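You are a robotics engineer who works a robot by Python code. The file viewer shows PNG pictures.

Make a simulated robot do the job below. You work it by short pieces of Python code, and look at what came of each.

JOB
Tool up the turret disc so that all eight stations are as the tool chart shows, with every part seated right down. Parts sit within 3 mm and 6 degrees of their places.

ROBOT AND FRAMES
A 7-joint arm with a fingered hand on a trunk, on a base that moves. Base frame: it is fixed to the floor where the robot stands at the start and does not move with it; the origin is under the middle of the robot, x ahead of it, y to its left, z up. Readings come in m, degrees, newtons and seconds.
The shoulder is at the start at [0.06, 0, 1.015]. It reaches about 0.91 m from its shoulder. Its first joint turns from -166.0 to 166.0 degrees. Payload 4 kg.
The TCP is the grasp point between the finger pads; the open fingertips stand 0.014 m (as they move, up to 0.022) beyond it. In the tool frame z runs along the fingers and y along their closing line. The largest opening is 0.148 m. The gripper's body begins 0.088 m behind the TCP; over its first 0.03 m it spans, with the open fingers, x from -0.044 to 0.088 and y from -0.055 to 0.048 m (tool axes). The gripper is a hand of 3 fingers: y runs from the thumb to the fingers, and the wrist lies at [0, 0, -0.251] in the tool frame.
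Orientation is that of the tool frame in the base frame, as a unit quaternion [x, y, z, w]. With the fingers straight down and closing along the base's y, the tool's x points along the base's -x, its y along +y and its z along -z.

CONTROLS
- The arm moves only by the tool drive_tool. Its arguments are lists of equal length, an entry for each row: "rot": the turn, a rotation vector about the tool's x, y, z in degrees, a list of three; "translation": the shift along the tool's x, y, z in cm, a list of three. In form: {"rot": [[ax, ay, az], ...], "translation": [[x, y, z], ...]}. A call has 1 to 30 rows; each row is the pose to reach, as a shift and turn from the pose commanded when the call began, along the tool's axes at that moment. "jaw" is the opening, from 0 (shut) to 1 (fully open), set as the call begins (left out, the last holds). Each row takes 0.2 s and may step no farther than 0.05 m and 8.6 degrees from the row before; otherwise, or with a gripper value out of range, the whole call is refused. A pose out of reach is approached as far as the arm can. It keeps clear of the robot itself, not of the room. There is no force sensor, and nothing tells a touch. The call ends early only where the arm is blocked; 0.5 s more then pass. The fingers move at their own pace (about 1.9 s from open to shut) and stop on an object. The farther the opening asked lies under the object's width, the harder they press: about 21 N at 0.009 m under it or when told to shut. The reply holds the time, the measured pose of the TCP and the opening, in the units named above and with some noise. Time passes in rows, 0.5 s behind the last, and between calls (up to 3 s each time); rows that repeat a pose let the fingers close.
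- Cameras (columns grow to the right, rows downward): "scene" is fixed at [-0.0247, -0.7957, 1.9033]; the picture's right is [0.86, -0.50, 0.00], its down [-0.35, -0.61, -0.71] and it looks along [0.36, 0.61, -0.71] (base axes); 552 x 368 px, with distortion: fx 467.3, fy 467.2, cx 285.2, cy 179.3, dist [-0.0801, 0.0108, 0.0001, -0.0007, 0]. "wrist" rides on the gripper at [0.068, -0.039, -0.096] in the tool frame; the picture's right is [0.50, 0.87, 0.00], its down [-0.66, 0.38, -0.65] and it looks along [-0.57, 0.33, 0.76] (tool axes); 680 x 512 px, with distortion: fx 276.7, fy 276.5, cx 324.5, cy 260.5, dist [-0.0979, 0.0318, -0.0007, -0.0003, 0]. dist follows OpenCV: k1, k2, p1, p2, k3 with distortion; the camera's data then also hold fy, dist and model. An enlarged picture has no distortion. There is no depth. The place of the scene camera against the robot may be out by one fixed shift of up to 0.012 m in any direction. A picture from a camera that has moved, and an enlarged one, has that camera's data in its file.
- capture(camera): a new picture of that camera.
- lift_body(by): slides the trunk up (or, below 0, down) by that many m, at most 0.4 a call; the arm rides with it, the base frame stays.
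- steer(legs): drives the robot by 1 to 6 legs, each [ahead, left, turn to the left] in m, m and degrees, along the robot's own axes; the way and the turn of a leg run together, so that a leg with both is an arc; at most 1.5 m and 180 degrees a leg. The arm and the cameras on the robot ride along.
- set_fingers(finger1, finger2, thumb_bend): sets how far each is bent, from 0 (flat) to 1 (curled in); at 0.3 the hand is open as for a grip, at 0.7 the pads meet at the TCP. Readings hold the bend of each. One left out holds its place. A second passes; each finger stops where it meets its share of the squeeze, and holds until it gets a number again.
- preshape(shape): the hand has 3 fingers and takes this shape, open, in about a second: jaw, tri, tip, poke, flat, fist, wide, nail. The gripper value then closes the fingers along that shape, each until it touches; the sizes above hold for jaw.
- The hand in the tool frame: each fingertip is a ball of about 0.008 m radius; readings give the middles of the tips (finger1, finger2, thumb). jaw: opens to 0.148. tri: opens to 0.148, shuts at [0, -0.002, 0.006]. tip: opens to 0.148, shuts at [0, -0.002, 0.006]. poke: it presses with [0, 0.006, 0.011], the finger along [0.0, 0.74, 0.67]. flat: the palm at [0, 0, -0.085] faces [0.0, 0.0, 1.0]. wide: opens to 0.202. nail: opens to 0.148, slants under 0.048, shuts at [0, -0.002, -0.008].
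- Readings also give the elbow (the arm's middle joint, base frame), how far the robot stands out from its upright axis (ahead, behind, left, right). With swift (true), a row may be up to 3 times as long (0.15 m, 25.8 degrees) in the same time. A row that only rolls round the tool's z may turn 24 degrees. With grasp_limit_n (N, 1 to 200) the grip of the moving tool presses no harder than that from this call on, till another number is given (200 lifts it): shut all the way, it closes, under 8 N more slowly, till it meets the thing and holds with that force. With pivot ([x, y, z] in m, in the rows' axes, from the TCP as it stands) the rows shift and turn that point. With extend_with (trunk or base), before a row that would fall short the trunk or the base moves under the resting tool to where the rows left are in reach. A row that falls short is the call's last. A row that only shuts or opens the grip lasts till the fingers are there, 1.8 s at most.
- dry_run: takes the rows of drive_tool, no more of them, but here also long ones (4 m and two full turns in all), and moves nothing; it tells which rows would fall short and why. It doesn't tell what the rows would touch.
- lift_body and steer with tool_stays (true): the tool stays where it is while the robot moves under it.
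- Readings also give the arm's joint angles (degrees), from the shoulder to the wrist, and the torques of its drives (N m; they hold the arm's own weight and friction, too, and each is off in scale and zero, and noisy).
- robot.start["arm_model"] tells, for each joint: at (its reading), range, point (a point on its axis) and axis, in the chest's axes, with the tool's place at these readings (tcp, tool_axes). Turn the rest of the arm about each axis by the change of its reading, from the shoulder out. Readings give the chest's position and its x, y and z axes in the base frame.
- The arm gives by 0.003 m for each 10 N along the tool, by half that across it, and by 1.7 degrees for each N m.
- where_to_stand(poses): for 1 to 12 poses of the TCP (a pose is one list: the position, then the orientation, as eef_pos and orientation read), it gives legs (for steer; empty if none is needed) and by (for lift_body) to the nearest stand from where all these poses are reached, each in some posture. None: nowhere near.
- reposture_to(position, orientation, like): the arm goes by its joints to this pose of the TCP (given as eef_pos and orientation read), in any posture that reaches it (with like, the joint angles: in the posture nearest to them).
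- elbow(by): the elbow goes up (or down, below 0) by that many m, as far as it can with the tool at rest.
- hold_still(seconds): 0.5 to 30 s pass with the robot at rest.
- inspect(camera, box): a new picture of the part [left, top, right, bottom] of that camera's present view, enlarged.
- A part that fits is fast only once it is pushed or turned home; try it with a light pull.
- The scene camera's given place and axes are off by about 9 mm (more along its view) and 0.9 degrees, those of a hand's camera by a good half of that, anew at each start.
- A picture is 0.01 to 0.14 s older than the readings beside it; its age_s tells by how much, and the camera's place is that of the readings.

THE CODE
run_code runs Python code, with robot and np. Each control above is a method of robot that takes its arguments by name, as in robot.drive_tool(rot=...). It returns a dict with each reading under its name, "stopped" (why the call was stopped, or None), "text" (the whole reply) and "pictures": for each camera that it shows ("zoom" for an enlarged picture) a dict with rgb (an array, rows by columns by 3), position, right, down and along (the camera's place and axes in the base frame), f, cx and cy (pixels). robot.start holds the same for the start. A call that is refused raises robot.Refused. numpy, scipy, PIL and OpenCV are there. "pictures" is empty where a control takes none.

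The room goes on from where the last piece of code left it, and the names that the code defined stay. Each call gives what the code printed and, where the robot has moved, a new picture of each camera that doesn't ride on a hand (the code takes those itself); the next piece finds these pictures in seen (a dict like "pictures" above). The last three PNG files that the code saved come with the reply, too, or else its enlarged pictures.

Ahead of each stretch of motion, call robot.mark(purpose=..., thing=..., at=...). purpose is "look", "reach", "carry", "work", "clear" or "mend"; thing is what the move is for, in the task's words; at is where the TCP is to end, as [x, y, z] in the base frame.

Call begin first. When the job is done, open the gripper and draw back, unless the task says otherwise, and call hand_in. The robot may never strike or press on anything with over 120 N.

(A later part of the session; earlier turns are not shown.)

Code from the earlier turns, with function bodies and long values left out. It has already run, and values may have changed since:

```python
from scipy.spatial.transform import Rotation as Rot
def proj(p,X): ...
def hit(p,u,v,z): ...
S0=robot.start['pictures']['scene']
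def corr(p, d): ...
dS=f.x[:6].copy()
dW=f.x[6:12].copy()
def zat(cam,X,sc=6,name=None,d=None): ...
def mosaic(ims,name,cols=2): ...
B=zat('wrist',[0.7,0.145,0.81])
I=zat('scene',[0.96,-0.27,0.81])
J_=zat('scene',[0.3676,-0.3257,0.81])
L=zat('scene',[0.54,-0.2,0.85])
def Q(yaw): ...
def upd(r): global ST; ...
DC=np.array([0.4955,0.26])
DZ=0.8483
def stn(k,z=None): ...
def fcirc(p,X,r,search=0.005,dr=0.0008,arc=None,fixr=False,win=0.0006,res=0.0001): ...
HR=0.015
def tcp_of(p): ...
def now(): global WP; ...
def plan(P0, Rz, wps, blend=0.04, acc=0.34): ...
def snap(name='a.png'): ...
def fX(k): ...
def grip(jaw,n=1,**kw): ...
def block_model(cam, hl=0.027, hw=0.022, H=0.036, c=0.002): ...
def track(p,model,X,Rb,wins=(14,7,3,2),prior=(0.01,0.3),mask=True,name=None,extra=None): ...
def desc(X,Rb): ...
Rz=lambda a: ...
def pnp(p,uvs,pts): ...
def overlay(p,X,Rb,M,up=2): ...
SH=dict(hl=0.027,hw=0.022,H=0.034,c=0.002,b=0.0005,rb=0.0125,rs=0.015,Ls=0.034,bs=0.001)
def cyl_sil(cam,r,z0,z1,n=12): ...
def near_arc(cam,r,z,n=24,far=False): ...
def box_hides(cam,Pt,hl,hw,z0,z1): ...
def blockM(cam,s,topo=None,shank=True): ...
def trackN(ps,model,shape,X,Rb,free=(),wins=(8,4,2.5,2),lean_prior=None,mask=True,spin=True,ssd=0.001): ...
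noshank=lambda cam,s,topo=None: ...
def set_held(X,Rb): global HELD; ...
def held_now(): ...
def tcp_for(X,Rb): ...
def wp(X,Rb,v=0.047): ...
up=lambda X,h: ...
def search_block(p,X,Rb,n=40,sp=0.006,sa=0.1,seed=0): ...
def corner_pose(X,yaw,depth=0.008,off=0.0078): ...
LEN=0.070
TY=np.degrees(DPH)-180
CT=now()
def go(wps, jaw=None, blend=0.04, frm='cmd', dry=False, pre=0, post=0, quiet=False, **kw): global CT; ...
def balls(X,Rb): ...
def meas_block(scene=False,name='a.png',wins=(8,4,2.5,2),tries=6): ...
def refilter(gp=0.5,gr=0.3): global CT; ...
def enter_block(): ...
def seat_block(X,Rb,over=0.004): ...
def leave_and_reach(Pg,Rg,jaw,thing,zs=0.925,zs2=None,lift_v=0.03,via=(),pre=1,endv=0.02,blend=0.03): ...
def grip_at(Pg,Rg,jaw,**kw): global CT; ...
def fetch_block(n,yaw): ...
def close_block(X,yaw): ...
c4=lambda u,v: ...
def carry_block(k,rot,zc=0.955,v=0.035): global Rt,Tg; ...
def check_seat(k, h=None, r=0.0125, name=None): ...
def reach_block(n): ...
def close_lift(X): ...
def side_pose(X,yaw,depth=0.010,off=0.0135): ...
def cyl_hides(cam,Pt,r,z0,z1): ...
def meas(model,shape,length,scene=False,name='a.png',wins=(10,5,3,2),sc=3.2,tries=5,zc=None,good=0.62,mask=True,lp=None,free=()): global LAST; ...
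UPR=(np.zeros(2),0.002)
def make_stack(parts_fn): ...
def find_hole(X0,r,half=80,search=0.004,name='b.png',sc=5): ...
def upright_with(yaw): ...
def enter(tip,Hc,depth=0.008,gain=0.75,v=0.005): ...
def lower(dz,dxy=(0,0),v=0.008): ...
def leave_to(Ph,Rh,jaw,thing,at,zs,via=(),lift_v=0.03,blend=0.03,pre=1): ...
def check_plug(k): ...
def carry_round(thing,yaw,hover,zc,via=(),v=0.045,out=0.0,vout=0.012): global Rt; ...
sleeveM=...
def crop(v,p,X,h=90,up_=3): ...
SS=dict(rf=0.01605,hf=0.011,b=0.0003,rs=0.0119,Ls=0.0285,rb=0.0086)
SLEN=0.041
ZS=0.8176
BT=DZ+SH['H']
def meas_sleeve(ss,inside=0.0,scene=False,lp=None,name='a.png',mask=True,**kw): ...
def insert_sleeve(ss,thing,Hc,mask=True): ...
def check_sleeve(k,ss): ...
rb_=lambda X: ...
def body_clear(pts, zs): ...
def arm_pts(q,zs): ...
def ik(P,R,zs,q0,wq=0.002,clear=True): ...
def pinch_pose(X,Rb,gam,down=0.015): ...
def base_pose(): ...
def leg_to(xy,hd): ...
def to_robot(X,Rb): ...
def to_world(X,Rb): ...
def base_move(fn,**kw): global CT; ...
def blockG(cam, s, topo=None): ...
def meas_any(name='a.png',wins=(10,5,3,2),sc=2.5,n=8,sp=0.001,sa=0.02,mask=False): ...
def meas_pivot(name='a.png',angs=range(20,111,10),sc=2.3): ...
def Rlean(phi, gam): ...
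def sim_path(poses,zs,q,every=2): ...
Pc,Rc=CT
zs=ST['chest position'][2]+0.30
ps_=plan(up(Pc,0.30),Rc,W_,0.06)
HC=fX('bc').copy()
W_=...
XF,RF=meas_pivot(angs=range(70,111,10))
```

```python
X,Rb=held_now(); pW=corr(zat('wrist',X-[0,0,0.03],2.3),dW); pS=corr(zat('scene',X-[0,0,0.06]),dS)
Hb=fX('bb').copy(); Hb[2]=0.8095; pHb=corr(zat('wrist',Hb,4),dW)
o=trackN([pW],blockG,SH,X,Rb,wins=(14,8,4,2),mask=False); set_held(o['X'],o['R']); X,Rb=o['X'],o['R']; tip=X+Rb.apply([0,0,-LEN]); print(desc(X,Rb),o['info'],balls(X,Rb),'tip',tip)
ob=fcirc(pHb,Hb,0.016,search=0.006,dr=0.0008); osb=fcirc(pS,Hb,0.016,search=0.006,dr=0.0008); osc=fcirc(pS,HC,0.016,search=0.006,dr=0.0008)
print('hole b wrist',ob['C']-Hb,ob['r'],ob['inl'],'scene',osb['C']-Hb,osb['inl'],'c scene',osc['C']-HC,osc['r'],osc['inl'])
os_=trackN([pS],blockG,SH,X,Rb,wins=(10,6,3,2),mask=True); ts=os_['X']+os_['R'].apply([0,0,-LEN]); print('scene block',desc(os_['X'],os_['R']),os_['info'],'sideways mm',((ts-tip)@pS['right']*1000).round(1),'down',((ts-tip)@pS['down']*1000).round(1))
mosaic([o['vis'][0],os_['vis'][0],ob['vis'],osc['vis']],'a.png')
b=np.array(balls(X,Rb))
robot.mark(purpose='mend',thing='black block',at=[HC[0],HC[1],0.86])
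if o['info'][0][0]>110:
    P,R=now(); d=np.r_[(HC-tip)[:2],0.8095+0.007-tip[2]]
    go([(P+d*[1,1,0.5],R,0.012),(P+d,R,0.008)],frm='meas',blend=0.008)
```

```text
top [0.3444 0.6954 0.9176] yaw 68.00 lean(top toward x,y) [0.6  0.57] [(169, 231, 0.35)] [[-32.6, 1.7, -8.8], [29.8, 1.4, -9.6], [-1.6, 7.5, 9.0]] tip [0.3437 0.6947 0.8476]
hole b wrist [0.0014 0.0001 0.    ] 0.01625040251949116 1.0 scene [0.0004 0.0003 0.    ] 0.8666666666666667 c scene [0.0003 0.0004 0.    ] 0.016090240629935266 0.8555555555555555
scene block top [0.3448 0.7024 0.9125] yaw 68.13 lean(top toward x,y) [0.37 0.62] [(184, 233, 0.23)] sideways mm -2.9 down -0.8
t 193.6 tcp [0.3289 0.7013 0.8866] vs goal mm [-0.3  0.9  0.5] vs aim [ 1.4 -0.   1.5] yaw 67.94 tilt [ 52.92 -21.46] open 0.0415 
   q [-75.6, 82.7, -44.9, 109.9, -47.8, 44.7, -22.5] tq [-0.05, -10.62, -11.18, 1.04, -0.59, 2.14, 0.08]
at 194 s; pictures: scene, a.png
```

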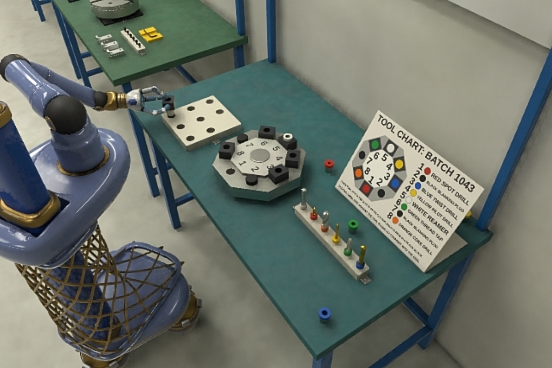

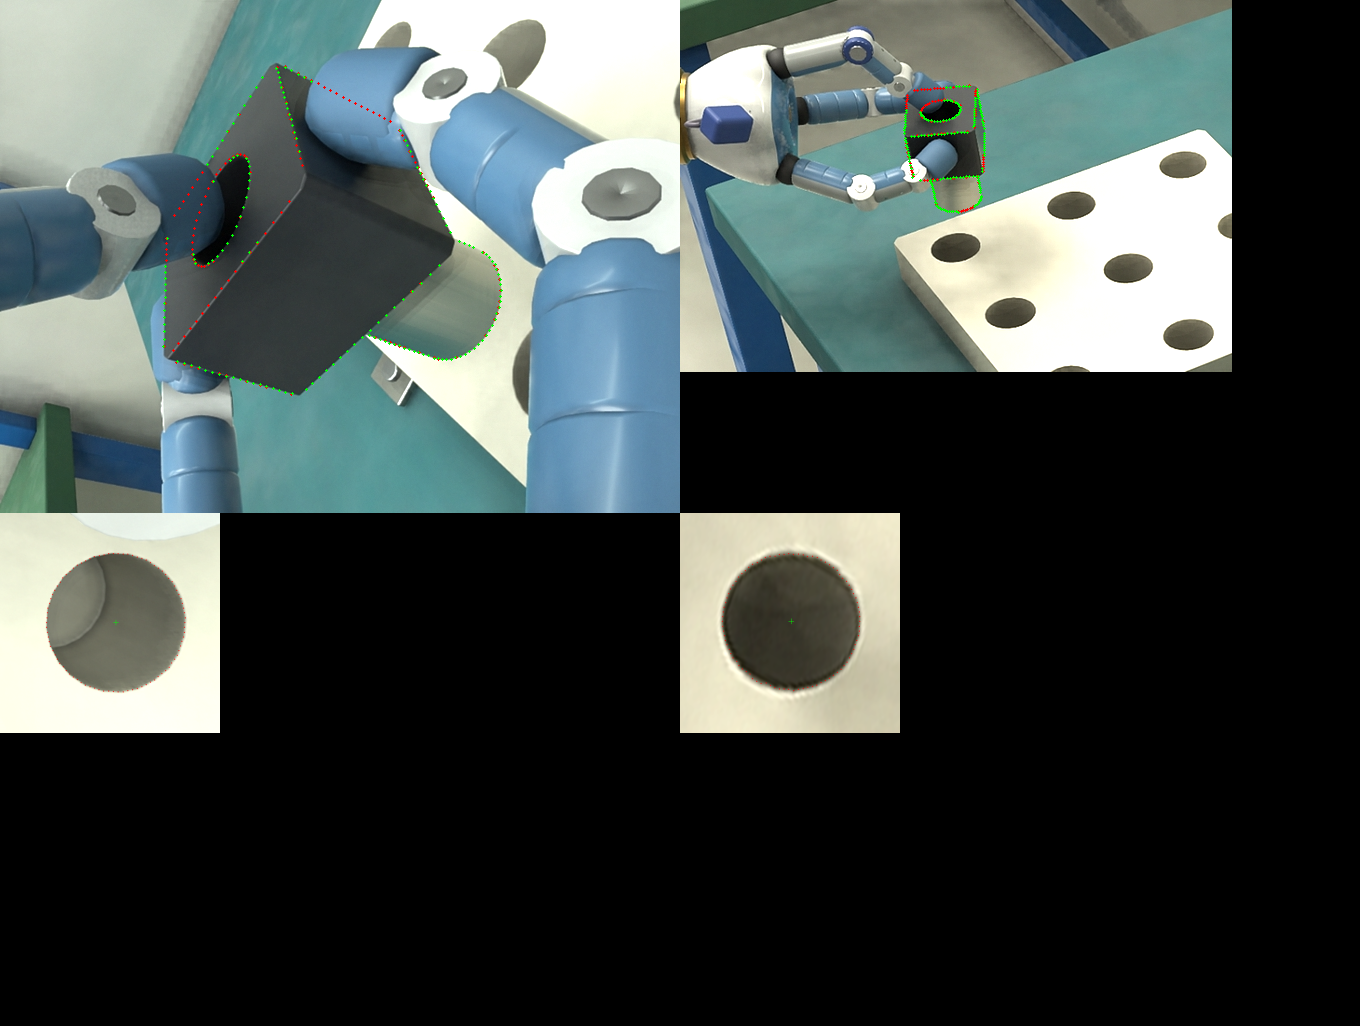

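```python
X,Rb=held_now(); pW=corr(zat('wrist',X-[0,0,0.04],2.3),dW); pS=corr(zat('scene',X-[0,0,0.06]),dS); pHb=corr(zat('wrist',Hb,3.5),dW)
o=trackN([pW],blockG,SH,X,Rb,wins=(10,6,4,2),mask=False); set_held(o['X'],o['R']); X,Rb=o['X'],o['R']; tip=X+Rb.apply([0,0,-LEN]); print(desc(X,Rb),o['info'],balls(X,Rb),'tip',tip)
ob=fcirc(pHb,Hb,0.0162,search=0.006,dr=0.0008); print('hole b wrist',ob['C']-Hb,ob['r'],ob['inl'])
os_=trackN([pS],blockG,SH,X,Rb,wins=(10,6,3,2),mask=True); ts=os_['X']+os_['R'].apply([0,0,-LEN]); rt=pS['right'][:2]
side=(HC+[0.0003,0.0004,0]-ts)[:2]@rt; ew=(HC+(ob['C']-Hb)-tip)[:2]; print('needed: wrist',ew*1000,'along scene right: wrist',ew@rt*1000,'scene',side*1000,os_['info'])
mosaic([o['vis'][0],os_['vis'][0]],'b.png')
e=ew+rt*0.7*(side-ew@rt)
if o['info'][0][0]>110 and ob['inl']>0.6 and np.linalg.norm(e)<0.005:
    enter(tip,np.r_[tip[:2]+e,0.8095],depth=0.010,gain=0.85,v=0.004)
    X,Rb=meas_any(mask=False); print('tip',X+Rb.apply([0,0,-LEN])); zat('scene',X-[0,0,0.04],name='c.png')
```

```text
top [0.3352 0.7    0.887 ] yaw 68.03 lean(top toward x,y) [1.03 0.68] [(167, 231, 0.33)] [[-32.5, 1.7, -8.8], [29.9, 1.4, -9.5], [-1.6, 7.5, 9.0]] tip [0.334  0.6992 0.817 ]
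hole b wrist [ 0.0009 -0.0004  0.    ] 0.016248822556065547 1.0
needed: wrist [ 1.7783 -1.0684] along scene right: wrist 2.0744682780108663 scene 2.2478613074212284 [(188, 232, 0.21)]
t 202.7 tcp [0.3311 0.6997 0.8692] vs goal mm [ 0.7 -0.5  0.1] vs aim [ 2.1 -0.7  1.7] yaw 67.83 tilt [ 52.89 -21.55] open 0.0415 
   q [-74.7, 85.0, -43.7, 107.9, -47.2, 45.0, -21.5] tq [0.14, -11.04, -11.35, 1.41, -0.51, 2.23, 0.01]
[0.3377 0.6986 0.8696] axis up [0.005 0.008 1.   ] [(144, 231, 0.42)] [[-32.8, 1.9, -8.4], [29.6, 1.4, -9.5], [-1.7, 7.5, 9.3]]
tip [0.3374 0.6981 0.7996]
at 206 s; pictures: scene, b.png, a.png, c.png
```

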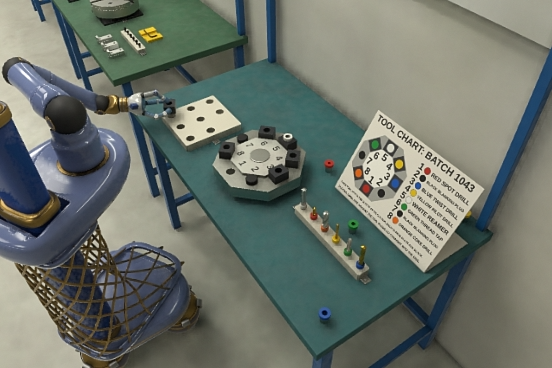

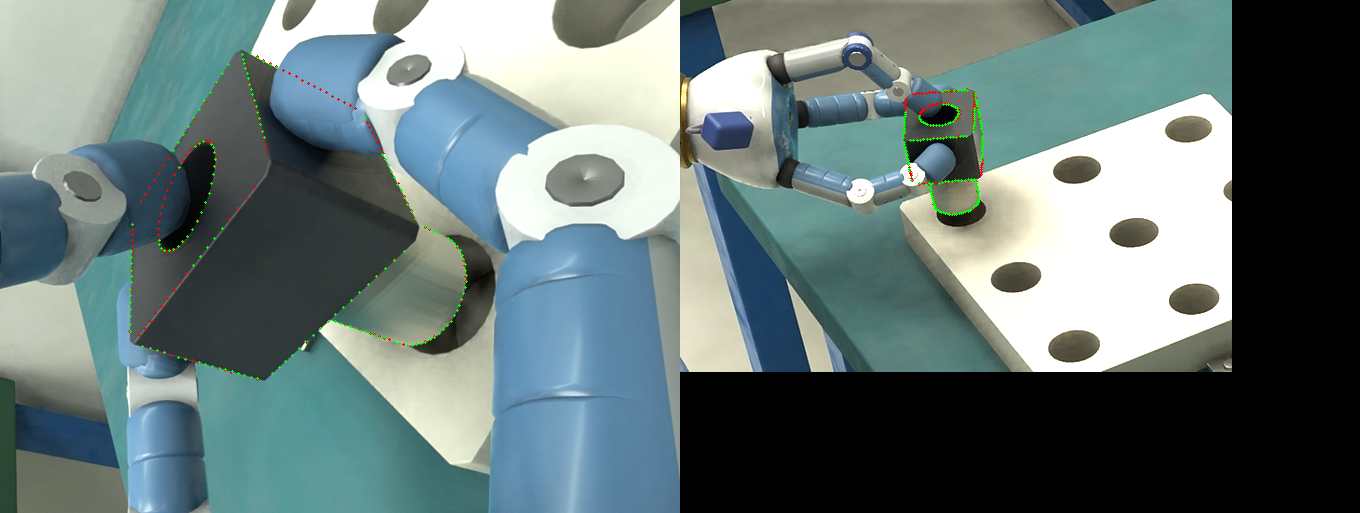

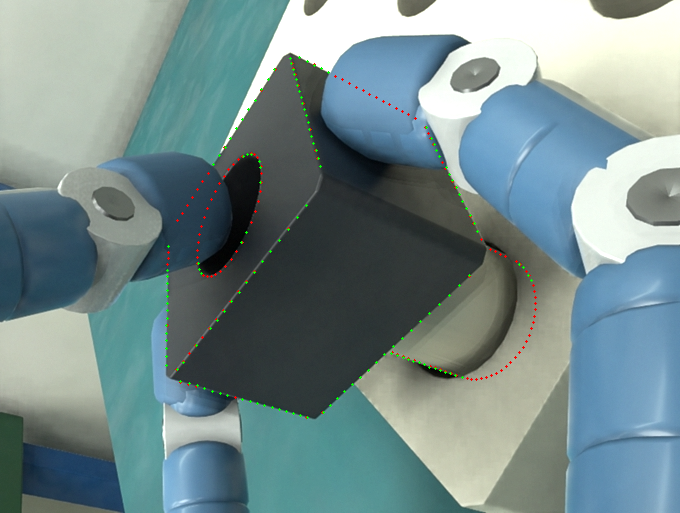

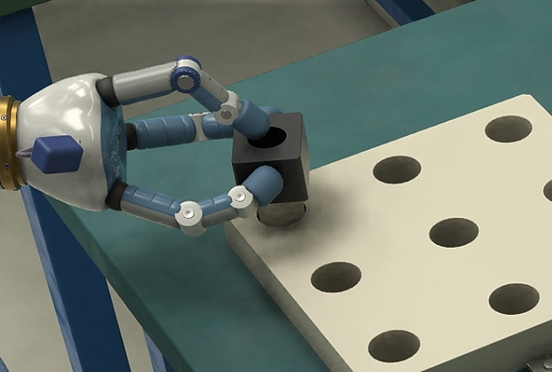

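```python
lower(X[2]-0.8535+0.001,dxy=(-0.0005,0),v=0.006)
X,Rb=meas_any(mask=False,name='b.png'); yb=np.degrees(np.arctan2(*Rb.apply([1,0,0])[1::-1])); print(yb)
Xs=np.r_[HC[:2],0.8535]; Pg,Rg=side_pose(Xs,yb-90); Pc,Rc=CT
W_=[(up(Pc,0.05),Rlean(338,62),0.025),(up(Pg,0.07),Rg,0.03),(Pg,Rg,0.02)]
go(W_,dry=True,blend=[0.015,0.015])
q=sim_path(plan(Pc,Rc,W_,0.015),ST['chest position'][2],np.array(ST['joint angles'],float),3)
```

```text
t 209.0 tcp [0.3287 0.7004 0.8519] vs goal mm [ 0.2 -0.   1.5] vs aim [ 0.2 -0.   1.5] yaw 67.89 tilt [ 52.91 -21.5 ] open 0.0415 
   q [-74.0, 87.2, -42.5, 106.0, -46.6, 45.6, -20.6] tq [-0.56, -11.02, -10.11, 1.45, -0.42, 1.74, 0.06]
[0.3346 0.6992 0.8528] axis up [-0.006  0.006  1.   ] [(129, 230, 0.41)] [[-32.4, 1.5, -9.0], [30.1, 2.4, -10.1], [-1.3, 7.0, 8.5]]
68.04720400357235
21 rows: every row is in reach
fingertips at the last pose, as now bent (base frame): [[0.306, 0.704, 0.842], [0.364, 0.681, 0.843], [0.328, 0.676, 0.849]]
[0.33 0.7  0.85] [-74.  86. -43. 107. -47.  44. -21.] e 0.0 arm 0.14 hand 0.16 wrist [0.1  0.79 0.88] elbow [-0.12  0.76  1.12]
[0.33 0.7  0.89] [-70.  65. -45. 117. -50.  32. -30.] e 0.0 arm 0.15 hand 0.18 wrist [0.12 0.79 1.  ] elbow [-0.09  0.75  1.24]
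[0.33 0.7  0.9 ] [-57.  51. -38. 113. -37.  37. -38.] e 0.0 arm 0.16 hand 0.18 wrist [0.17 0.81 1.06] elbow [-0.02  0.71  1.31]
[0.33 0.69 0.91] [-44.  43. -32. 109. -22.  41. -41.] e 0.0 arm 0.18 hand 0.18 wrist [0.22 0.8  1.11] elbow [0.03 0.68 1.34]
[0.33 0.69 0.91] [-32.  38. -26. 107.  -7.  42. -42.] e 0.0 arm 0.19 hand 0.19 wrist [0.28 0.76 1.14] elbow [0.07 0.64 1.37]
[0.33 0.69 0.91] [-19.  34. -20. 108.   9.  41. -44.] e 0.0 arm 0.19 hand 0.19 wrist [0.32 0.71 1.16] elbow [0.11 0.6  1.38]
[0.33 0.69 0.87] [-12.  38. -16. 110.  17.  35. -47.] e 0.0 arm 0.2 hand 0.19 wrist [0.33 0.69 1.12] elbow [0.13 0.6  1.37]
[0.33 0.69 0.84] [-11.  41. -15. 109.  18.  32. -48.] e 0.0 arm 0.2 hand 0.19 wrist [0.33 0.69 1.09] elbow [0.15 0.61 1.35]
at 213 s; pictures: scene, b.png
```

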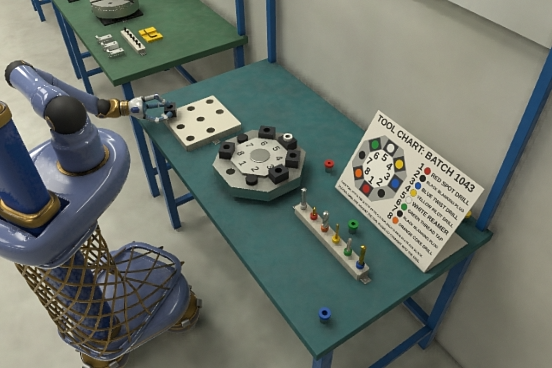

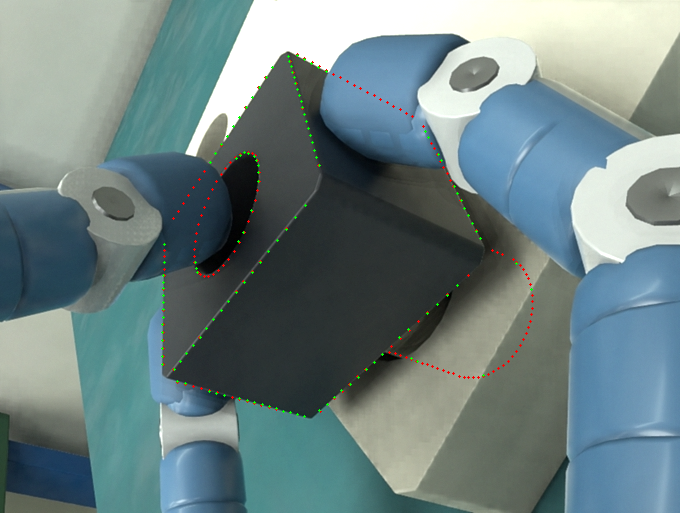

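```python
robot.mark(purpose='mend',thing='black block',at=Pg.tolist())
W_=[(up(Pc,0.058),Rlean(338,62),0.025),(up(Pg,0.075),Rg,0.03),(up(Pg,0.045),Rg,0.02)]
go(W_,blend=[0.015,0.015],jaw=0.52,pre=1); refilter(0.7,0.5)
set_held(Xs,Rz(yb)); X,Rb,tip=meas_block(wins=(14,8,4,2)); yb=np.degrees(np.arctan2(*Rb.apply([1,0,0])[1::-1]))
Pg,Rg=side_pose(np.r_[X[:2],0.8533],yb-90)
if abs(yb-68)<15 and np.linalg.norm(X-Xs)<0.006:
    go([(Pg,Rg,0.015)],frm='meas'); set_held(X,Rz(yb)); X,Rb,tip=meas_block(name='b.png'); print(balls(X,Rb))
```

```text
t 218.6 tcp [0.3299 0.6847 0.8938] vs goal mm [ 0.1 -1.3  5.1] vs aim [ 0.1 -1.3  5.1] yaw -22.04 tilt [0.43 0.23] open 0.0771 
   q [-12.7, 34.7, -16.6, 110.0, 15.5, 37.2, -46.2] tq [-0.03, -10.71, -1.17, -4.67, 0.01, -0.01, 0.04]
wrist top [0.3356 0.6978 0.8535] yaw 67.93 lean(top toward x,y) [0.27 0.08] [(159, 202, 0.21)]
   shank tip [0.3353 0.6977 0.7835] in hand mm [-0.1 14.1 40.4]
t 220.0 tcp [0.3319 0.6858 0.8422] vs goal mm [ 1.4  0.4 -1.3] vs aim [1.6 0.1 0.2] yaw -21.95 tilt [ 0.04 -0.26] open 0.0771 
   q [-11.4, 42.2, -15.1, 108.8, 19.0, 31.7, -48.9] tq [0.14, -11.45, -1.36, -3.85, 0.01, 0.01, 0.03]
wrist top [0.3354 0.6979 0.853 ] yaw 68.04 lean(top toward x,y) [-0.22 -0.15] [(159, 212, 0.31)]
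   shank tip [0.3357 0.6981 0.783 ] in hand mm [  1.3  12.5 -10.9]
[[11.8, 39.8, -17.4], [11.9, -41.3, -16.9], [-59.3, -0.2, -16.6]]
at 220 s; pictures: scene, a.png, b.png
```

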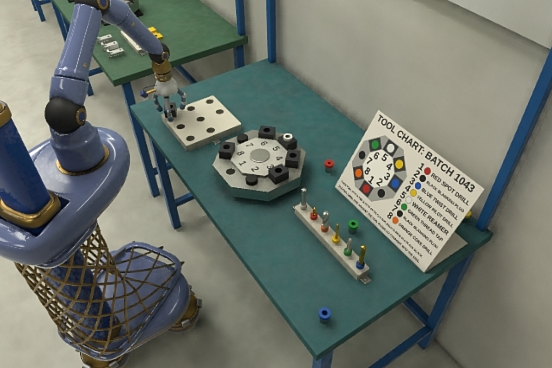

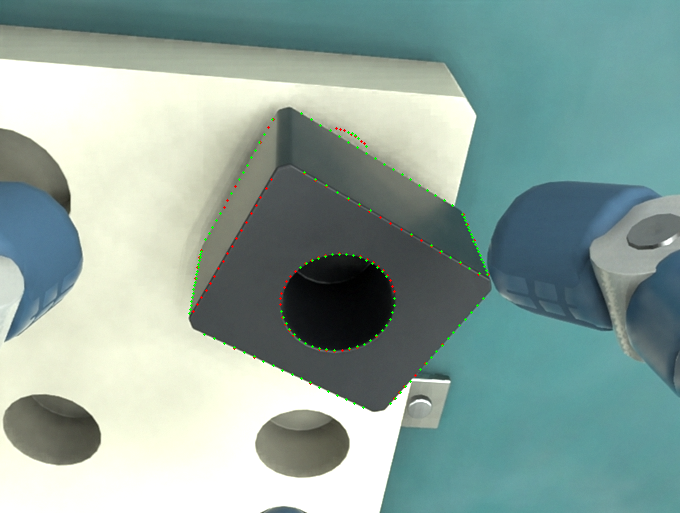

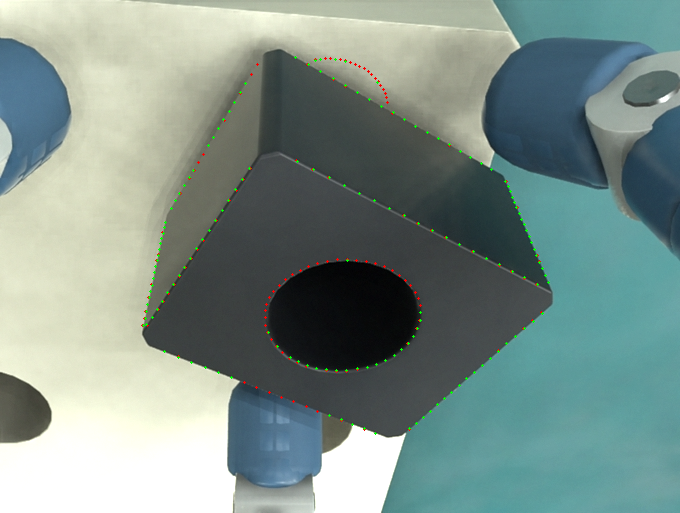

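```python
Tg=stn(1,DZ+SH['H']); Rt=Rz(TY+90)
grip(0.14); set_held(X,Rz(yb)); X,Rb,tip=meas_block(wins=(14,8,4,2)); print(balls(X,Rb))
robot.mark(purpose='carry',thing='black block',at=tcp_for(Tg,Rt)[0].tolist())
Pc,Rc=CT; go([(Pc+[0,0,0.032],Rc,0.010)]); X,Rb,tip=meas_block(wins=(14,8,4,2)); b=np.array(balls(X,Rb)); print(b.tolist())
if b[:2,2].max()<-12 and tip[2]>0.81:
    X,Rb,tip=carry_block(1,90,zc=0.968,v=0.033); Hc=find_hole(stn(1),HR,half=60)
```

```text
t 222.2 open 0.0399 bend [0.57, 0.6, 0.61] tips [[0.0284, 0.014, 0.0047], [-0.0244, 0.0118, 0.0044], [0.0003, -0.0197, 0.0048]] tcp [0.3318 0.6859 0.8418] None
wrist top [0.3355 0.6981 0.8532] yaw 67.44 lean(top toward x,y) [-0.    0.63] [(142, 212, 0.36)]
   shank tip [0.3355 0.6973 0.7832] in hand mm [  1.   12.6 -11.5]
[[1.2, 27.4, -16.1], [-0.5, -25.4, -16.0], [-32.2, -1.0, -16.5]]
t 224.1 tcp [0.333  0.6861 0.874 ] vs goal mm [2.7 0.5 0.1] vs aim [2.7 0.5 0.1] yaw -21.96 tilt [ 0.09 -0.54] open 0.0394 
   q [-12.7, 38.1, -16.7, 109.1, 17.1, 35.6, -47.3] tq [-0.27, -13.14, -2.03, -5.76, 0.03, 0.04, 0.02]
wrist top [0.3379 0.7005 0.8843] yaw 67.36 lean(top toward x,y) [1.5  3.79] [(141, 214, 0.27)]
   shank tip [0.3361 0.6958 0.8145] in hand mm [  0.8  15.1 -10.4]
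[[-0.0, 27.0, -16.5], [-2.0, -25.3, -14.8], [-33.0, -1.5, -15.8]]
t 229.0 tcp [0.3864 0.2411 0.9101] vs goal mm [-0.5 -0.5 -2.2] vs aim [-0.5 -0.5 -2.2] yaw 4.3 tilt [-0.28  3.57] open 0.0391 
   q [48.3, 36.5, -17.8, 103.0, 19.1, 45.4, -135.8] tq [-0.59, -13.47, -2.08, -6.41, 0.06, 0.16, 0.09]
wrist top [0.3847 0.2552 0.9213] yaw 93.50 lean(top toward x,y) [ 0.25 -0.35] [(151, 214, 0.29)]
both  top [0.3845 0.2551 0.9215] yaw 93.46 lean(top toward x,y) [ 0.23 -0.44] [(139, 214, 0.4), (139, 245, 0.79)]
   shank tip [0.3844 0.2556 0.8513] in hand mm [  0.7  14.9 -10.2]
[[-1.1, 27.5, -15.7], [-1.9, -25.2, -14.7], [-34.2, -1.2, -16.0]] target [0.385  0.2558 0.8786]
hole [0.3855 0.2556 0.8446] vs nominal mm [ 0.5 -0.2  0. ] inl 0.82
at 229 s; pictures: scene, a.png, b.png
```

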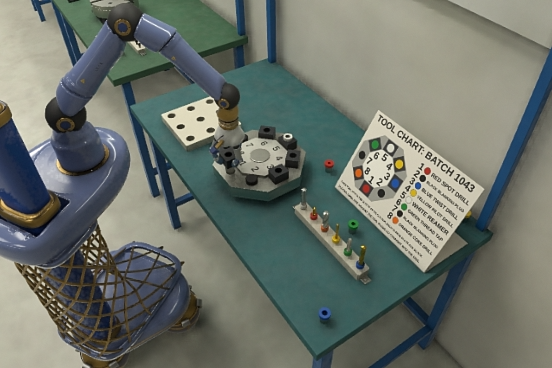

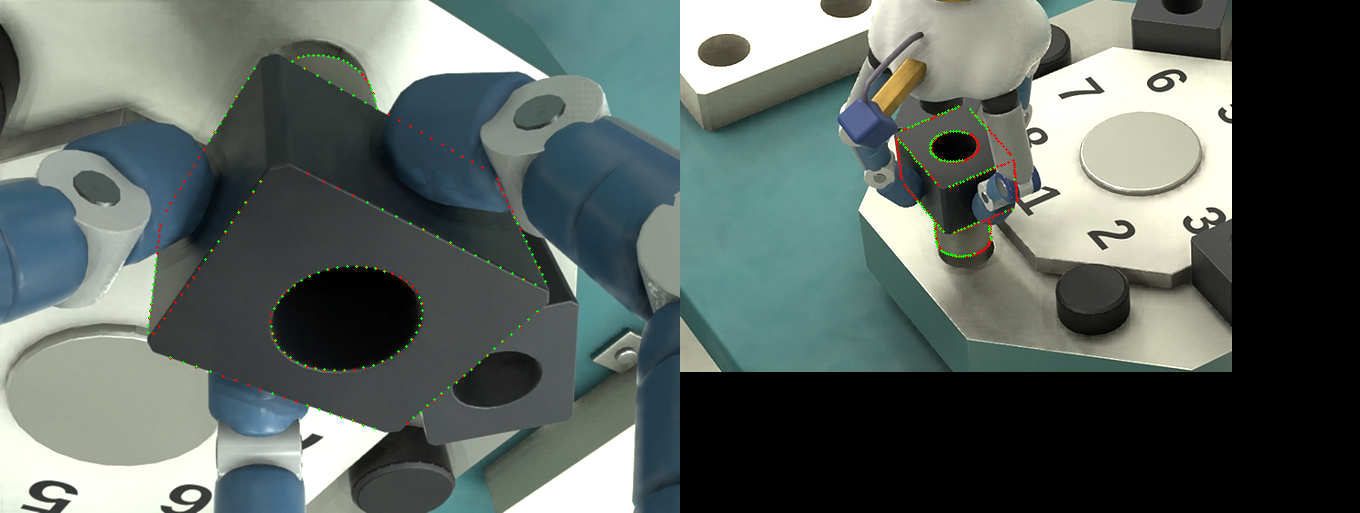

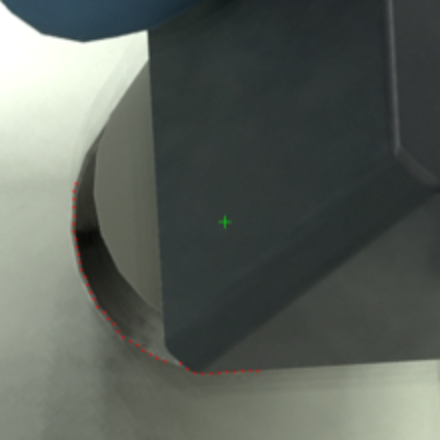

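```python
X,Rb,tip=enter_block()
if X[2]<Tg[2]+0.030: X,Rb,tip=seat_block(X,Rb,over=0.0015)
```

```text
t 230.1 tcp [0.3879 0.2426 0.8956] vs goal mm [1.1 1.  1. ] vs aim [ 0.8  0.7 -0.1] yaw 4.71 tilt [-0.31  3.48] open 0.0384 
   q [47.6, 38.5, -18.5, 102.8, 20.8, 43.9, -137.4] tq [-0.2, -13.78, -2.1, -6.31, 0.08, 0.16, 0.04]
wrist top [0.386  0.2565 0.9067] yaw 93.80 lean(top toward x,y) [ 0.1 -1. ] [(147, 213, 0.39)]
   shank tip [0.3859 0.2577 0.8367] in hand mm [  0.8  14.7 -10.2]
[[-1.1, 27.5, -15.5], [-1.8, -25.2, -14.7], [-34.1, -1.3, -15.5]] target [0.385  0.2558 0.8786]
t 231.4 tcp [0.3868 0.2404 0.8695] vs goal mm [ 0.2 -1.1  2.6] vs aim [ 0.2 -1.1  2.6] yaw 4.95 tilt [0.69 3.5 ] open 0.0389 
   q [49.4, 41.1, -16.4, 103.7, 22.4, 39.5, -139.3] tq [0.42, -9.62, -2.12, -3.29, -0.16, 0.04, 0.06]
wrist top [0.3845 0.2543 0.881 ] yaw 93.99 lean(top toward x,y) [-0.98 -0.91] [(137, 213, 0.34)]
   shank tip [0.3857 0.2554 0.811 ] in hand mm [  0.8  14.7 -10.7]
[[-1.2, 27.5, -16.0], [-1.5, -25.9, -14.8], [-34.1, -1.4, -16.0]] target [0.385  0.2558 0.8786]
at 231 s; pictures: scene, a.png
```

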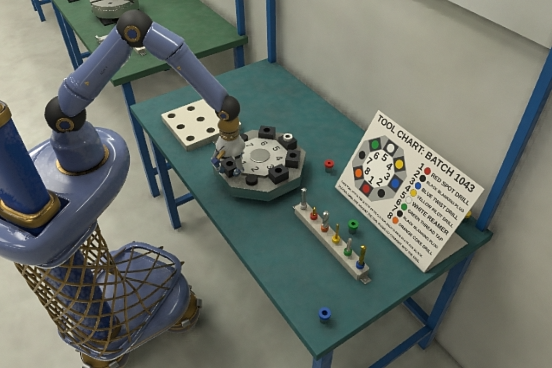

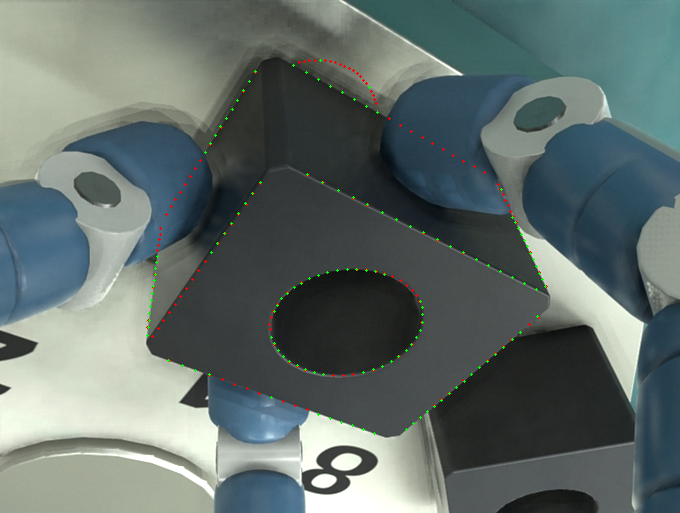

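```python
Pc,Rc=CT
robot.mark(purpose='clear',thing='black block',at=[0.36,0.27,0.99])
go([(up(Pc,0.045),Rc,0.03),([0.35,0.29,0.985],Q(-62),0.047)],jaw=0.42,pre=1,blend=0.03); refilter()
for k in (1,3,4,6,8): check_seat(k)
zat('scene',[*DC,0.86],4.5,'a.png')
def arc_poses(lg,n=12):
    c,h,_=base_pose(); out=[]
    for s in np.linspace(0,1,n):
        t=np.radians(lg[2])*s; A=np.array([[np.sin(t),np.cos(t)-1],[1-np.cos(t),np.sin(t)]])/np.radians(lg[2]) if abs(lg[2])>0.01 else np.eye(2)*s
        out.append((c+Rz(h).apply([*(A@lg[:2]),0])[:2],h+lg[2]*s))
    return out
lg=leg_to([0.19,-0.02],0); print(lg)
for c,h in arc_poses(lg,8):
    pts=np.array([[0.361,0.281,0.89],[0.365,0.227,0.89],[0.41,0.163,0.863],[0.35,0.20,0.845],[0.30,0.49,0.81]]); pr=Rz(-h).apply(pts-[*c,0])
    x=pr[:,0]+0.035;y=pr[:,1]; rr=(abs(x/0.262)**2.6+abs(y/0.205)**2.6)**(1/2.6); print(c.round(2),round(h),((rr-1)*np.hypot(x,y)/rr).round(2))
print(ST['trunk travel left (down, up)'])
S0c=corr(S0,dS); ZT=0.7772
for n,uv in dict(chartBL=(335,188),chartBR=(425,271),frontR=(316,354),backR=(492,231),front1=(200,200)).items(): print(n,hit(S0c,*uv,ZT))
print('red',hit(corr(A_:=zat('scene',[0.71,0.148,0.81]),dS),*proj(corr(A_,dS),[0.7105,0.148,0.8176])[0],0.8176))
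Ic=corr(I,dS); print('yellow',hit(Ic,246,174,0.8176),'post',hit(Ic,297,249,ZT),hit(Ic,339,282,ZT),hit(Ic,372,263,ZT),'chart base back',hit(Ic,254,349,ZT))
print('blue',hit(corr(J_,dS),824-552,155,0.8176),'green',hit(corr(L,dS),834-552,414-372,0.8176),'orange',hit(corr(B,dW),843-680,500,0.8176),'red',hit(corr(B,dW),1017-680,285,0.8176))
```

```text
t 235.5 tcp [0.3499 0.2899 0.9859] vs goal mm [-0.1 -0.1  0.9] vs aim [-0.1 -0.1  0.9] yaw -62.22 tilt [0.25 0.03] open 0.0629 
   q [22.2, 24.1, -41.2, 113.8, 21.0, 49.3, -67.1] tq [0.15, -7.92, -2.23, -5.36, 0.0, 0.09, 0.03]
station 1 top above nominal by -0.2 mm, sideways -0.3 mm r 12.3 inl 0.83
station 3 top above nominal by 0.2 mm, sideways 0.1 mm r 12.3 inl 0.87
station 4 top above nominal by 0.1 mm, sideways -0.4 mm r 12.3 inl 0.8
station 6 top above nominal by 0.6 mm, sideways -0.2 mm r 12.3 inl 0.73
station 8 top above nominal by 0.3 mm, sideways -0.6 mm r 12.3 inl 0.8
[0.1304721774042052, -0.489582306543608, -35.393812564061925]
[-0.08  0.4 ] 35 [0.24 0.26 0.33 0.26 0.16]
[-0.03  0.35] 30 [0.16 0.19 0.26 0.19 0.13]
[0.02 0.3 ] 25 [0.1  0.12 0.18 0.11 0.11]
[0.07 0.24] 20 [0.07 0.06 0.12 0.05 0.11]
[0.11 0.18] 15 [0.05 0.03 0.07 0.01 0.14]
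[0.14 0.12] 10 [ 0.04  0.02  0.05 -0.    0.19]
[0.17 0.05] 5 [0.08 0.03 0.03 0.   0.25]
[ 0.19 -0.02] 0 [0.13 0.08 0.06 0.05 0.32]
[-0.559, 0.031]
chartBL [0.6835 0.0677 0.7772]
chartBR [ 0.7178 -0.3469  0.7772]
frontR [ 0.3051 -0.396   0.7772]
backR [ 1.0074 -0.3441  0.7772]
front1 [0.2627 0.2488 0.7772]
red [0.7105 0.148  0.8176]
yellow [ 0.9557 -0.2672  0.8176] post [ 0.9751 -0.301   0.7772] [ 0.9772 -0.3291  0.7772] [ 1.0031 -0.3288  0.7772] chart base back [ 0.9031 -0.3385  0.7772]
blue [ 0.3745 -0.3266  0.8176] green [ 0.621  -0.1161  0.8176] orange [0.861  0.1213 0.8176] red [0.7096 0.1474 0.8176]
at 236 s; pictures: scene, a.png
```

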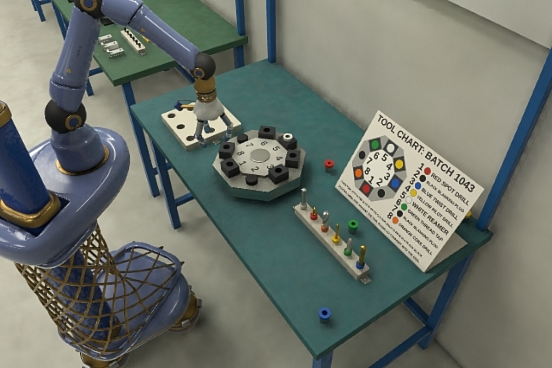

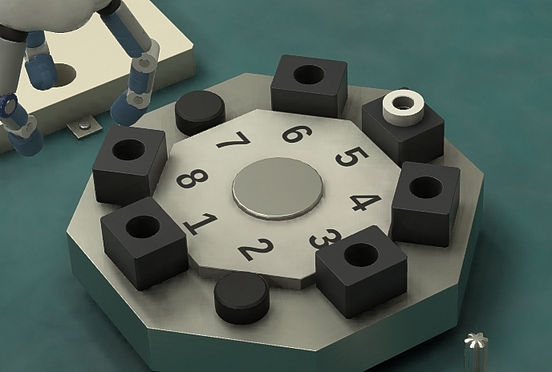

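```python
l1=leg_to([0.06,0.07],3.85); l2=[*map(float,Rz(-3.85).apply([0.12,-0.05,0])[:2]),0.0]
for c,h in arc_poses(l1,5):
    P,R=to_robot(*now()); print(c.round(2),(Rz(h).apply(P)+[*c,0]).round(2))
Xb=np.array([0.3745,-0.3266,ZS])
robot.mark(purpose='reach',thing='blue sleeve',at=Xb.tolist())
base_move(robot.steer,legs=[l1,l2]); print(ST['stands out'])
snap('a.png')
```

```text
[-0.08  0.4 ] [0.35 0.29 0.99]
[-0.03  0.33] [0.38 0.16 0.99]
[0.01 0.24] [0.4  0.02 0.99]
[0.04 0.16] [ 0.39 -0.11  0.99]
[0.06 0.07] [ 0.37 -0.25  0.99]
None base (array([0.1768, 0.0223]), np.float64(4.168888944227067), np.float64(1.1247)) tcp [ 0.4882 -0.2953  0.9868] yaw -93.3 q [22.2, 24.2, -41.1, 113.7, 20.9, 49.4, -67.2]
[0.339, 0.335, 0.335, 0.411]
at 239 s; pictures: scene, a.png
```

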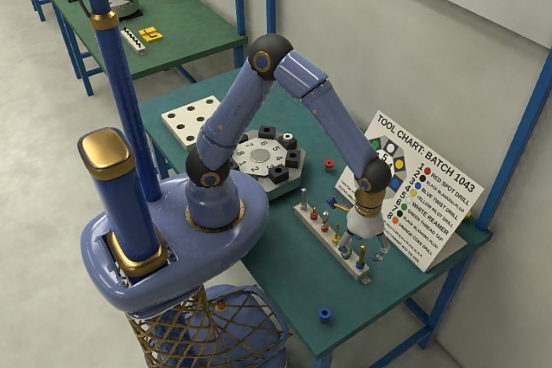

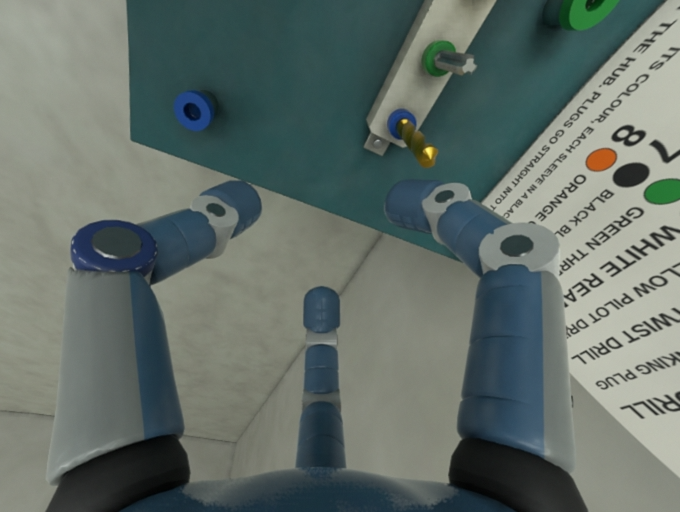

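```python
Wc=corr(WP,dW)
print('wall foot',hit(Wc,381,233,0),hit(Wc,300,352,0),hit(Wc,235,440,0),hit(Wc,0,411,0),'table corner',hit(Wc,131,140,ZT),hit(Wc,440,257,ZT))
TOOLV={'b':[zat('wrist',[0.545,-0.25,0.85],4)],'g':[zat('wrist',[0.541,-0.196,0.85],4)]}
SSb=dict(SS,rb=0.007)
set_held(Xb,Rz(0)); X,Rb,tip=meas(sleeveM,SSb,SLEN,lp=UPR,wins=(16,10,5,3,2),sc=5,mask=False,free=('rb',),scene=True); SSb=LAST['shape']; Xb=X.copy()
mosaic([TOOLV['b'][0],TOOLV['g'][0]],'b.png')
```

```text
wall foot [ 1.0471 -0.7825  0.    ] [ 1.1326 -1.9413  0.    ] [ 1.2674 -4.4144  0.    ] [-1.3427 -4.7187  0.    ] table corner [ 0.3051 -0.4011  0.7772] [ 0.7237 -0.3778  0.7772]
wrist top [ 0.3743 -0.3272  0.8185] yaw -0.00 lean(top toward x,y) [0.05 0.09] [(167, 188, 0.19)]
both  top [ 0.3744 -0.3271  0.8187] yaw -0.00 lean(top toward x,y) [-0.    0.07] [(159, 190, 0.21), (170, 196, 0.39)]
{'rf': 16.05, 'hf': 11.0, 'b': 0.3, 'rs': 11.9, 'Ls': 28.5, 'rb': np.float64(7.31)}
   lower tip [ 0.3744 -0.3271  0.7777] in hand mm [ -37.9 -112.9  167.5]
at 239 s; pictures: a.png, b.png
```

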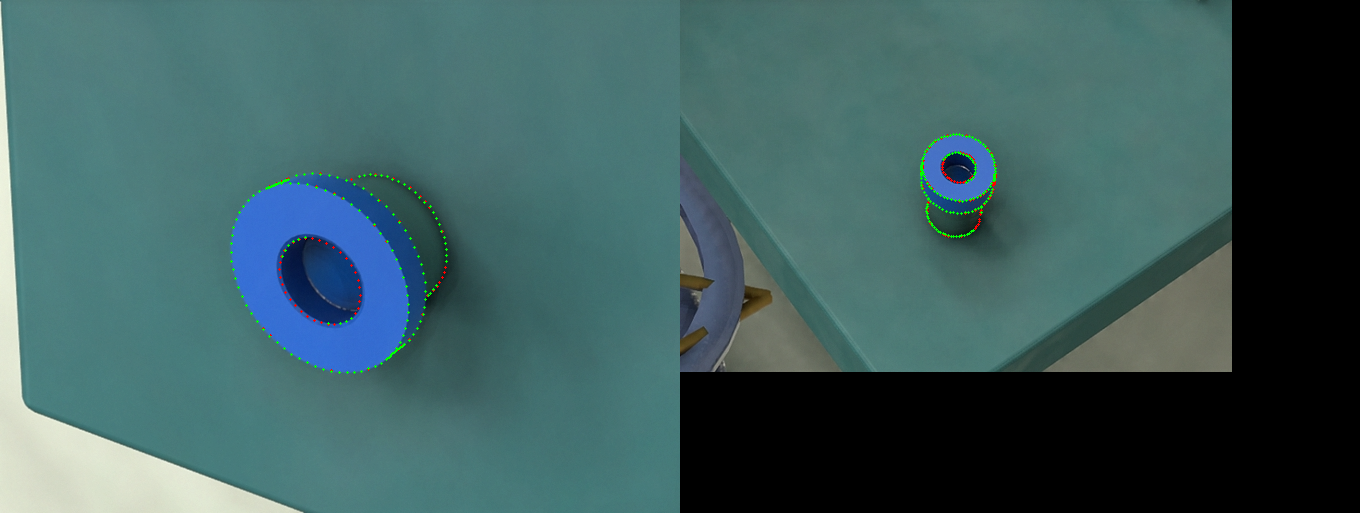

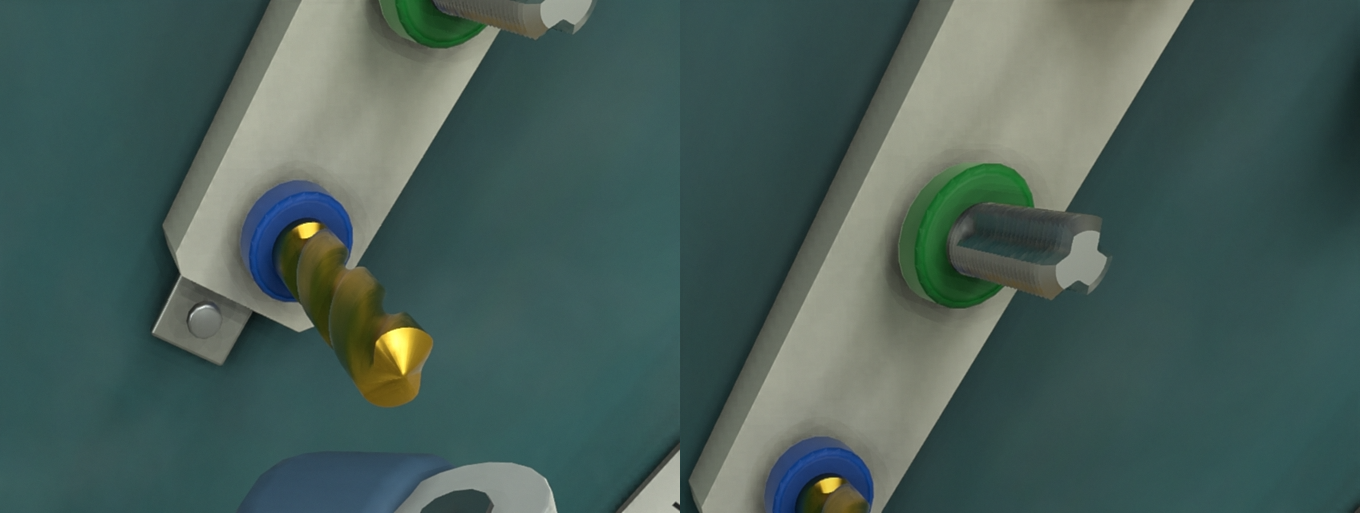

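```python
def grasp_sleeve(Xs,ss,mask=True,dz=0.0):
    set_held(Xs,Rz(0)); X,Rb,tip=meas(sleeveM,ss,SLEN,lp=UPR,sc=4,mask=False,name='b.png',wins=(16,10,5,3,2))
    P,R=now(); e=X-R.apply([0,0,-0.0005+dz])+[0,0,0]-P; e=np.r_[X[:2],X[2]+0.0005+dz]-P; print('off',(e*1000).round(1))
    if np.linalg.norm(e)>0.006 or LAST['info'][0][0]<100: return False
    if np.linalg.norm(e)>0.0015: grip_at(P+0.65*e,R,0.12)
    else: grip(0.12)
    set_held(X,Rz(0)); X,Rb,tip=meas(sleeveM,ss,SLEN,sc=4,mask=mask); b=np.array(balls(X,Rb)); print(b.tolist())
    return b[:,2].max()<-3 and b[:,2].min()>-10 and LAST['info'][0][0]>80
refilter()
robot.mark(purpose='reach',thing='blue sleeve',at=Xb.tolist())
go([(up(Xb,0.06),Q(-93),0.047),(up(Xb,0.0005),Q(-93),0.018)],jaw=0.34,blend=0.03); refilter()
ok=grasp_sleeve(Xb,SSb,mask=False); print(ok)
```

```text
t 242.4 tcp [ 0.3741 -0.3281  0.8182] vs goal mm [-0.2 -1.  -1. ] vs aim [-0.2 -1.  -1. ] yaw -93.37 tilt [ 0.28 -0.12] open 0.0505 
   q [54.1, 41.2, -22.1, 122.3, 39.4, 23.3, -100.6] tq [-0.29, -10.07, -2.43, -2.94, -0.02, 0.12, 0.06]
wrist top [ 0.3746 -0.3269  0.8183] yaw 0.00 lean(top toward x,y) [ 0.02 -0.06] [(157, 196, 0.22)]
   lower tip [ 0.3746 -0.3269  0.7773] in hand mm [ 1.2  0.4 -0.1]
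off [0.5 1.1 0.6]
t 243.7 open 0.0271 bend [0.63, 0.63, 0.63] tips [[0.018, 0.0107, 0.0054], [-0.0179, 0.0107, 0.0046], [0.0004, -0.019, 0.005]] tcp [ 0.3742 -0.3282  0.8178] None
wrist top [ 0.375 -0.327  0.82 ] yaw 0.01 lean(top toward x,y) [-1.13  1.16] [(79, 196, 0.59)]
   lower tip [ 0.3758 -0.3278  0.779 ] in hand mm [ 1.2  0.7 -2.2]
[[10.9, 16.3, -7.5], [8.8, -19.5, -7.3], [-19.8, 0.5, -6.9]]
False
at 244 s; pictures: scene, b.png, a.png
```

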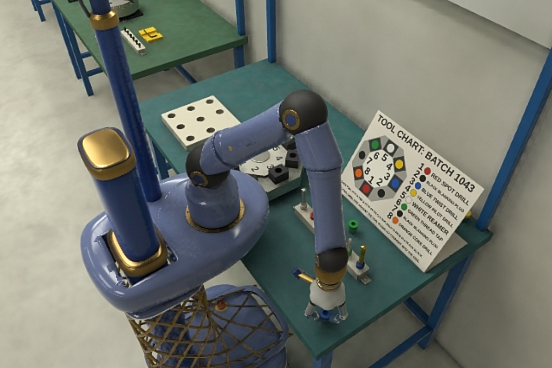

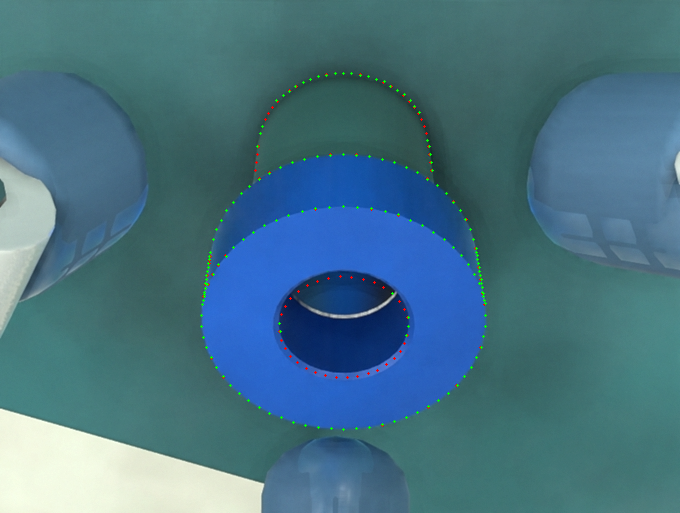

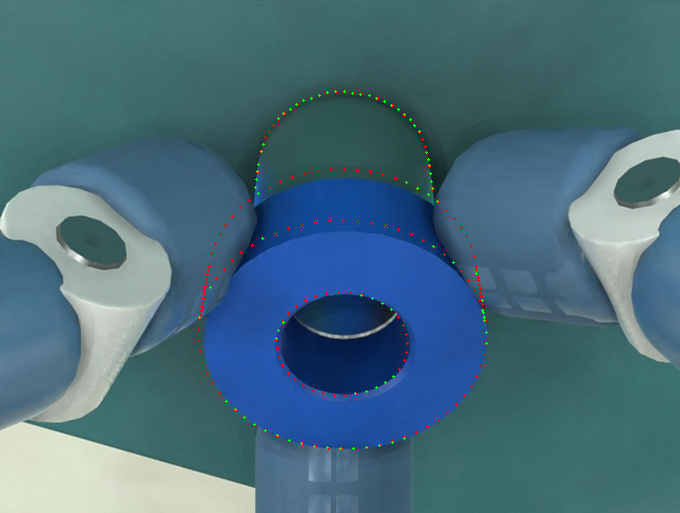

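```python
def finger_balls():
    P,R=tcp_of(WP); out=[]
    for t in np.array(ST['fingertips']):
        u=np.r_[t[:2]/np.linalg.norm(t[:2]),0]; a=t+u*0.0035+[0,0,0.001]; b=t+u*0.016+[0,0,-0.012]; c=u*0.053+[0,0,-0.04]
        out+=[P+R.apply(a+(b-a)*s) for s in(0,.33,.66,1)]+[P+R.apply(b+(c-b)*s) for s in(.25,.5,.75,1)]
    return np.array(out)
def with_fingers(model,X,Rb,rad=0.0108):
    B_=Rb.inv().apply(finger_balls()-X)
    def m(cam,s,topo=None):
        M,t=model(cam,s,None if topo is None else topo['t'])
        if topo is None:
            d=cam-M[:,:3]; d/=np.linalg.norm(d,axis=1)[:,None]; w=B_[None]-M[:,None,:3]; tt=np.maximum((w*d[:,None]).sum(2),0)
            topo=dict(t=t,v=np.linalg.norm(w-tt[...,None]*d[:,None],axis=2).min(1)>rad)
        return M[topo['v']],topo
    return m
def meas(model,shape,length,scene=False,name='a.png',wins=(10,5,3,2),sc=3.2,tries=14,zc=None,good=0.72,mask=False,lp=None,free=()):
    X,Rb=held_now(); C=X+Rb.apply([0,0,-length*0.35 if zc is None else zc]); ps=[corr(zat('wrist',C,sc),dW)]; rng=np.random.default_rng(1); o=None; model=with_fingers(model,X,Rb)
    for i in range(tries):
        k=float(i>0); t=trackN(ps,model,shape,X+k*rng.normal(size=3)*0.0011,Rot.from_rotvec(k*rng.normal(size=3)*[.025,.025,0])*Rb,wins=wins if i%2==0 else wins[1:],spin=False,mask=False,lean_prior=lp,free=free,ssd=0.002)
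        if o is None or t['info'][0][0]>o['info'][0][0]: o=t
        if o['info'][0][0]>good*o['info'][0][1]: break
    print('wrist',desc(o['X'],o['R']),o['info']); vis=o['vis']
    if scene:
        ps.append(corr(zat('scene',C),dS)); o2=trackN(ps,model,shape,o['X'],o['R'],wins=(4,3,2),spin=False,mask=False,lean_prior=lp,free=free,ssd=0.002); print('both ',desc(o2['X'],o2['R']),o2['info']); vis=[vis[0],o2['vis'][1]]
    if free: print({k:round(float(v)*1000,2) for k,v in o['shape'].items()})
    global LAST; LAST=o
    set_held(o['X'],o['R']); tip=o['X']+o['R'].apply([0,0,-length]); print('   lower tip',tip,'in hand mm',(HELD[0]*1000).round(1))
    if name: mosaic(vis,name,len(vis))
    return o['X'],o['R'],tip
SSb['rb']=0.0080
set_held(Xb,Rz(0)); X,Rb,tip=meas(sleeveM,SSb,SLEN,sc=4); print(balls(X,Rb))
def hand_clear(poses):
    out=[]
    for P,R in poses:
        Pr,Rr=to_robot(P,R); a=np.radians([30,150,270]); hp=[[0,0,0.04],[0.085,-0.05,-0.1],[0.085,-0.05,-0.12]]+[[r*np.cos(t),r*np.sin(t),z] for t in a for r,z in((0.07,-0.04),(0.05,-0.1))]
        out.append(body_clear(Pr+Rr.apply(hp),ST['chest position'][2]).min())
    return np.round(out,3)
Tg=stn(3,BT+SS['hf']); Pc,Rc=CT
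print(hand_clear(plan(Pc,Rc,[(np.r_[Pc[:2],0.97],Rc,0.04),([0.50,-0.17,0.985],Rc,0.047),(np.r_[Tg[:2]+[0.01,0],0.985],Rc,0.047),(up(Tg,0),Rc,0.02)],0.03)))
```

```text
wrist top [ 0.3761 -0.3283  0.8188] yaw 0.02 lean(top toward x,y) [-0.2  -1.11] [(111, 149, 0.48)]
   lower tip [ 0.3762 -0.3275  0.7778] in hand mm [-0.1  1.9 -1. ]
[[9.9, 17.4, -6.8], [7.8, -18.4, -5.2], [-20.8, 1.6, -6.1]]
[0.091 0.091 0.093 0.109 0.131 0.13  0.126 0.114 0.106 0.091 0.077 0.07  0.069 0.071 0.076 0.083 0.081 0.071 0.064 0.061 0.059 0.059]
at 244 s; pictures: a.png
```

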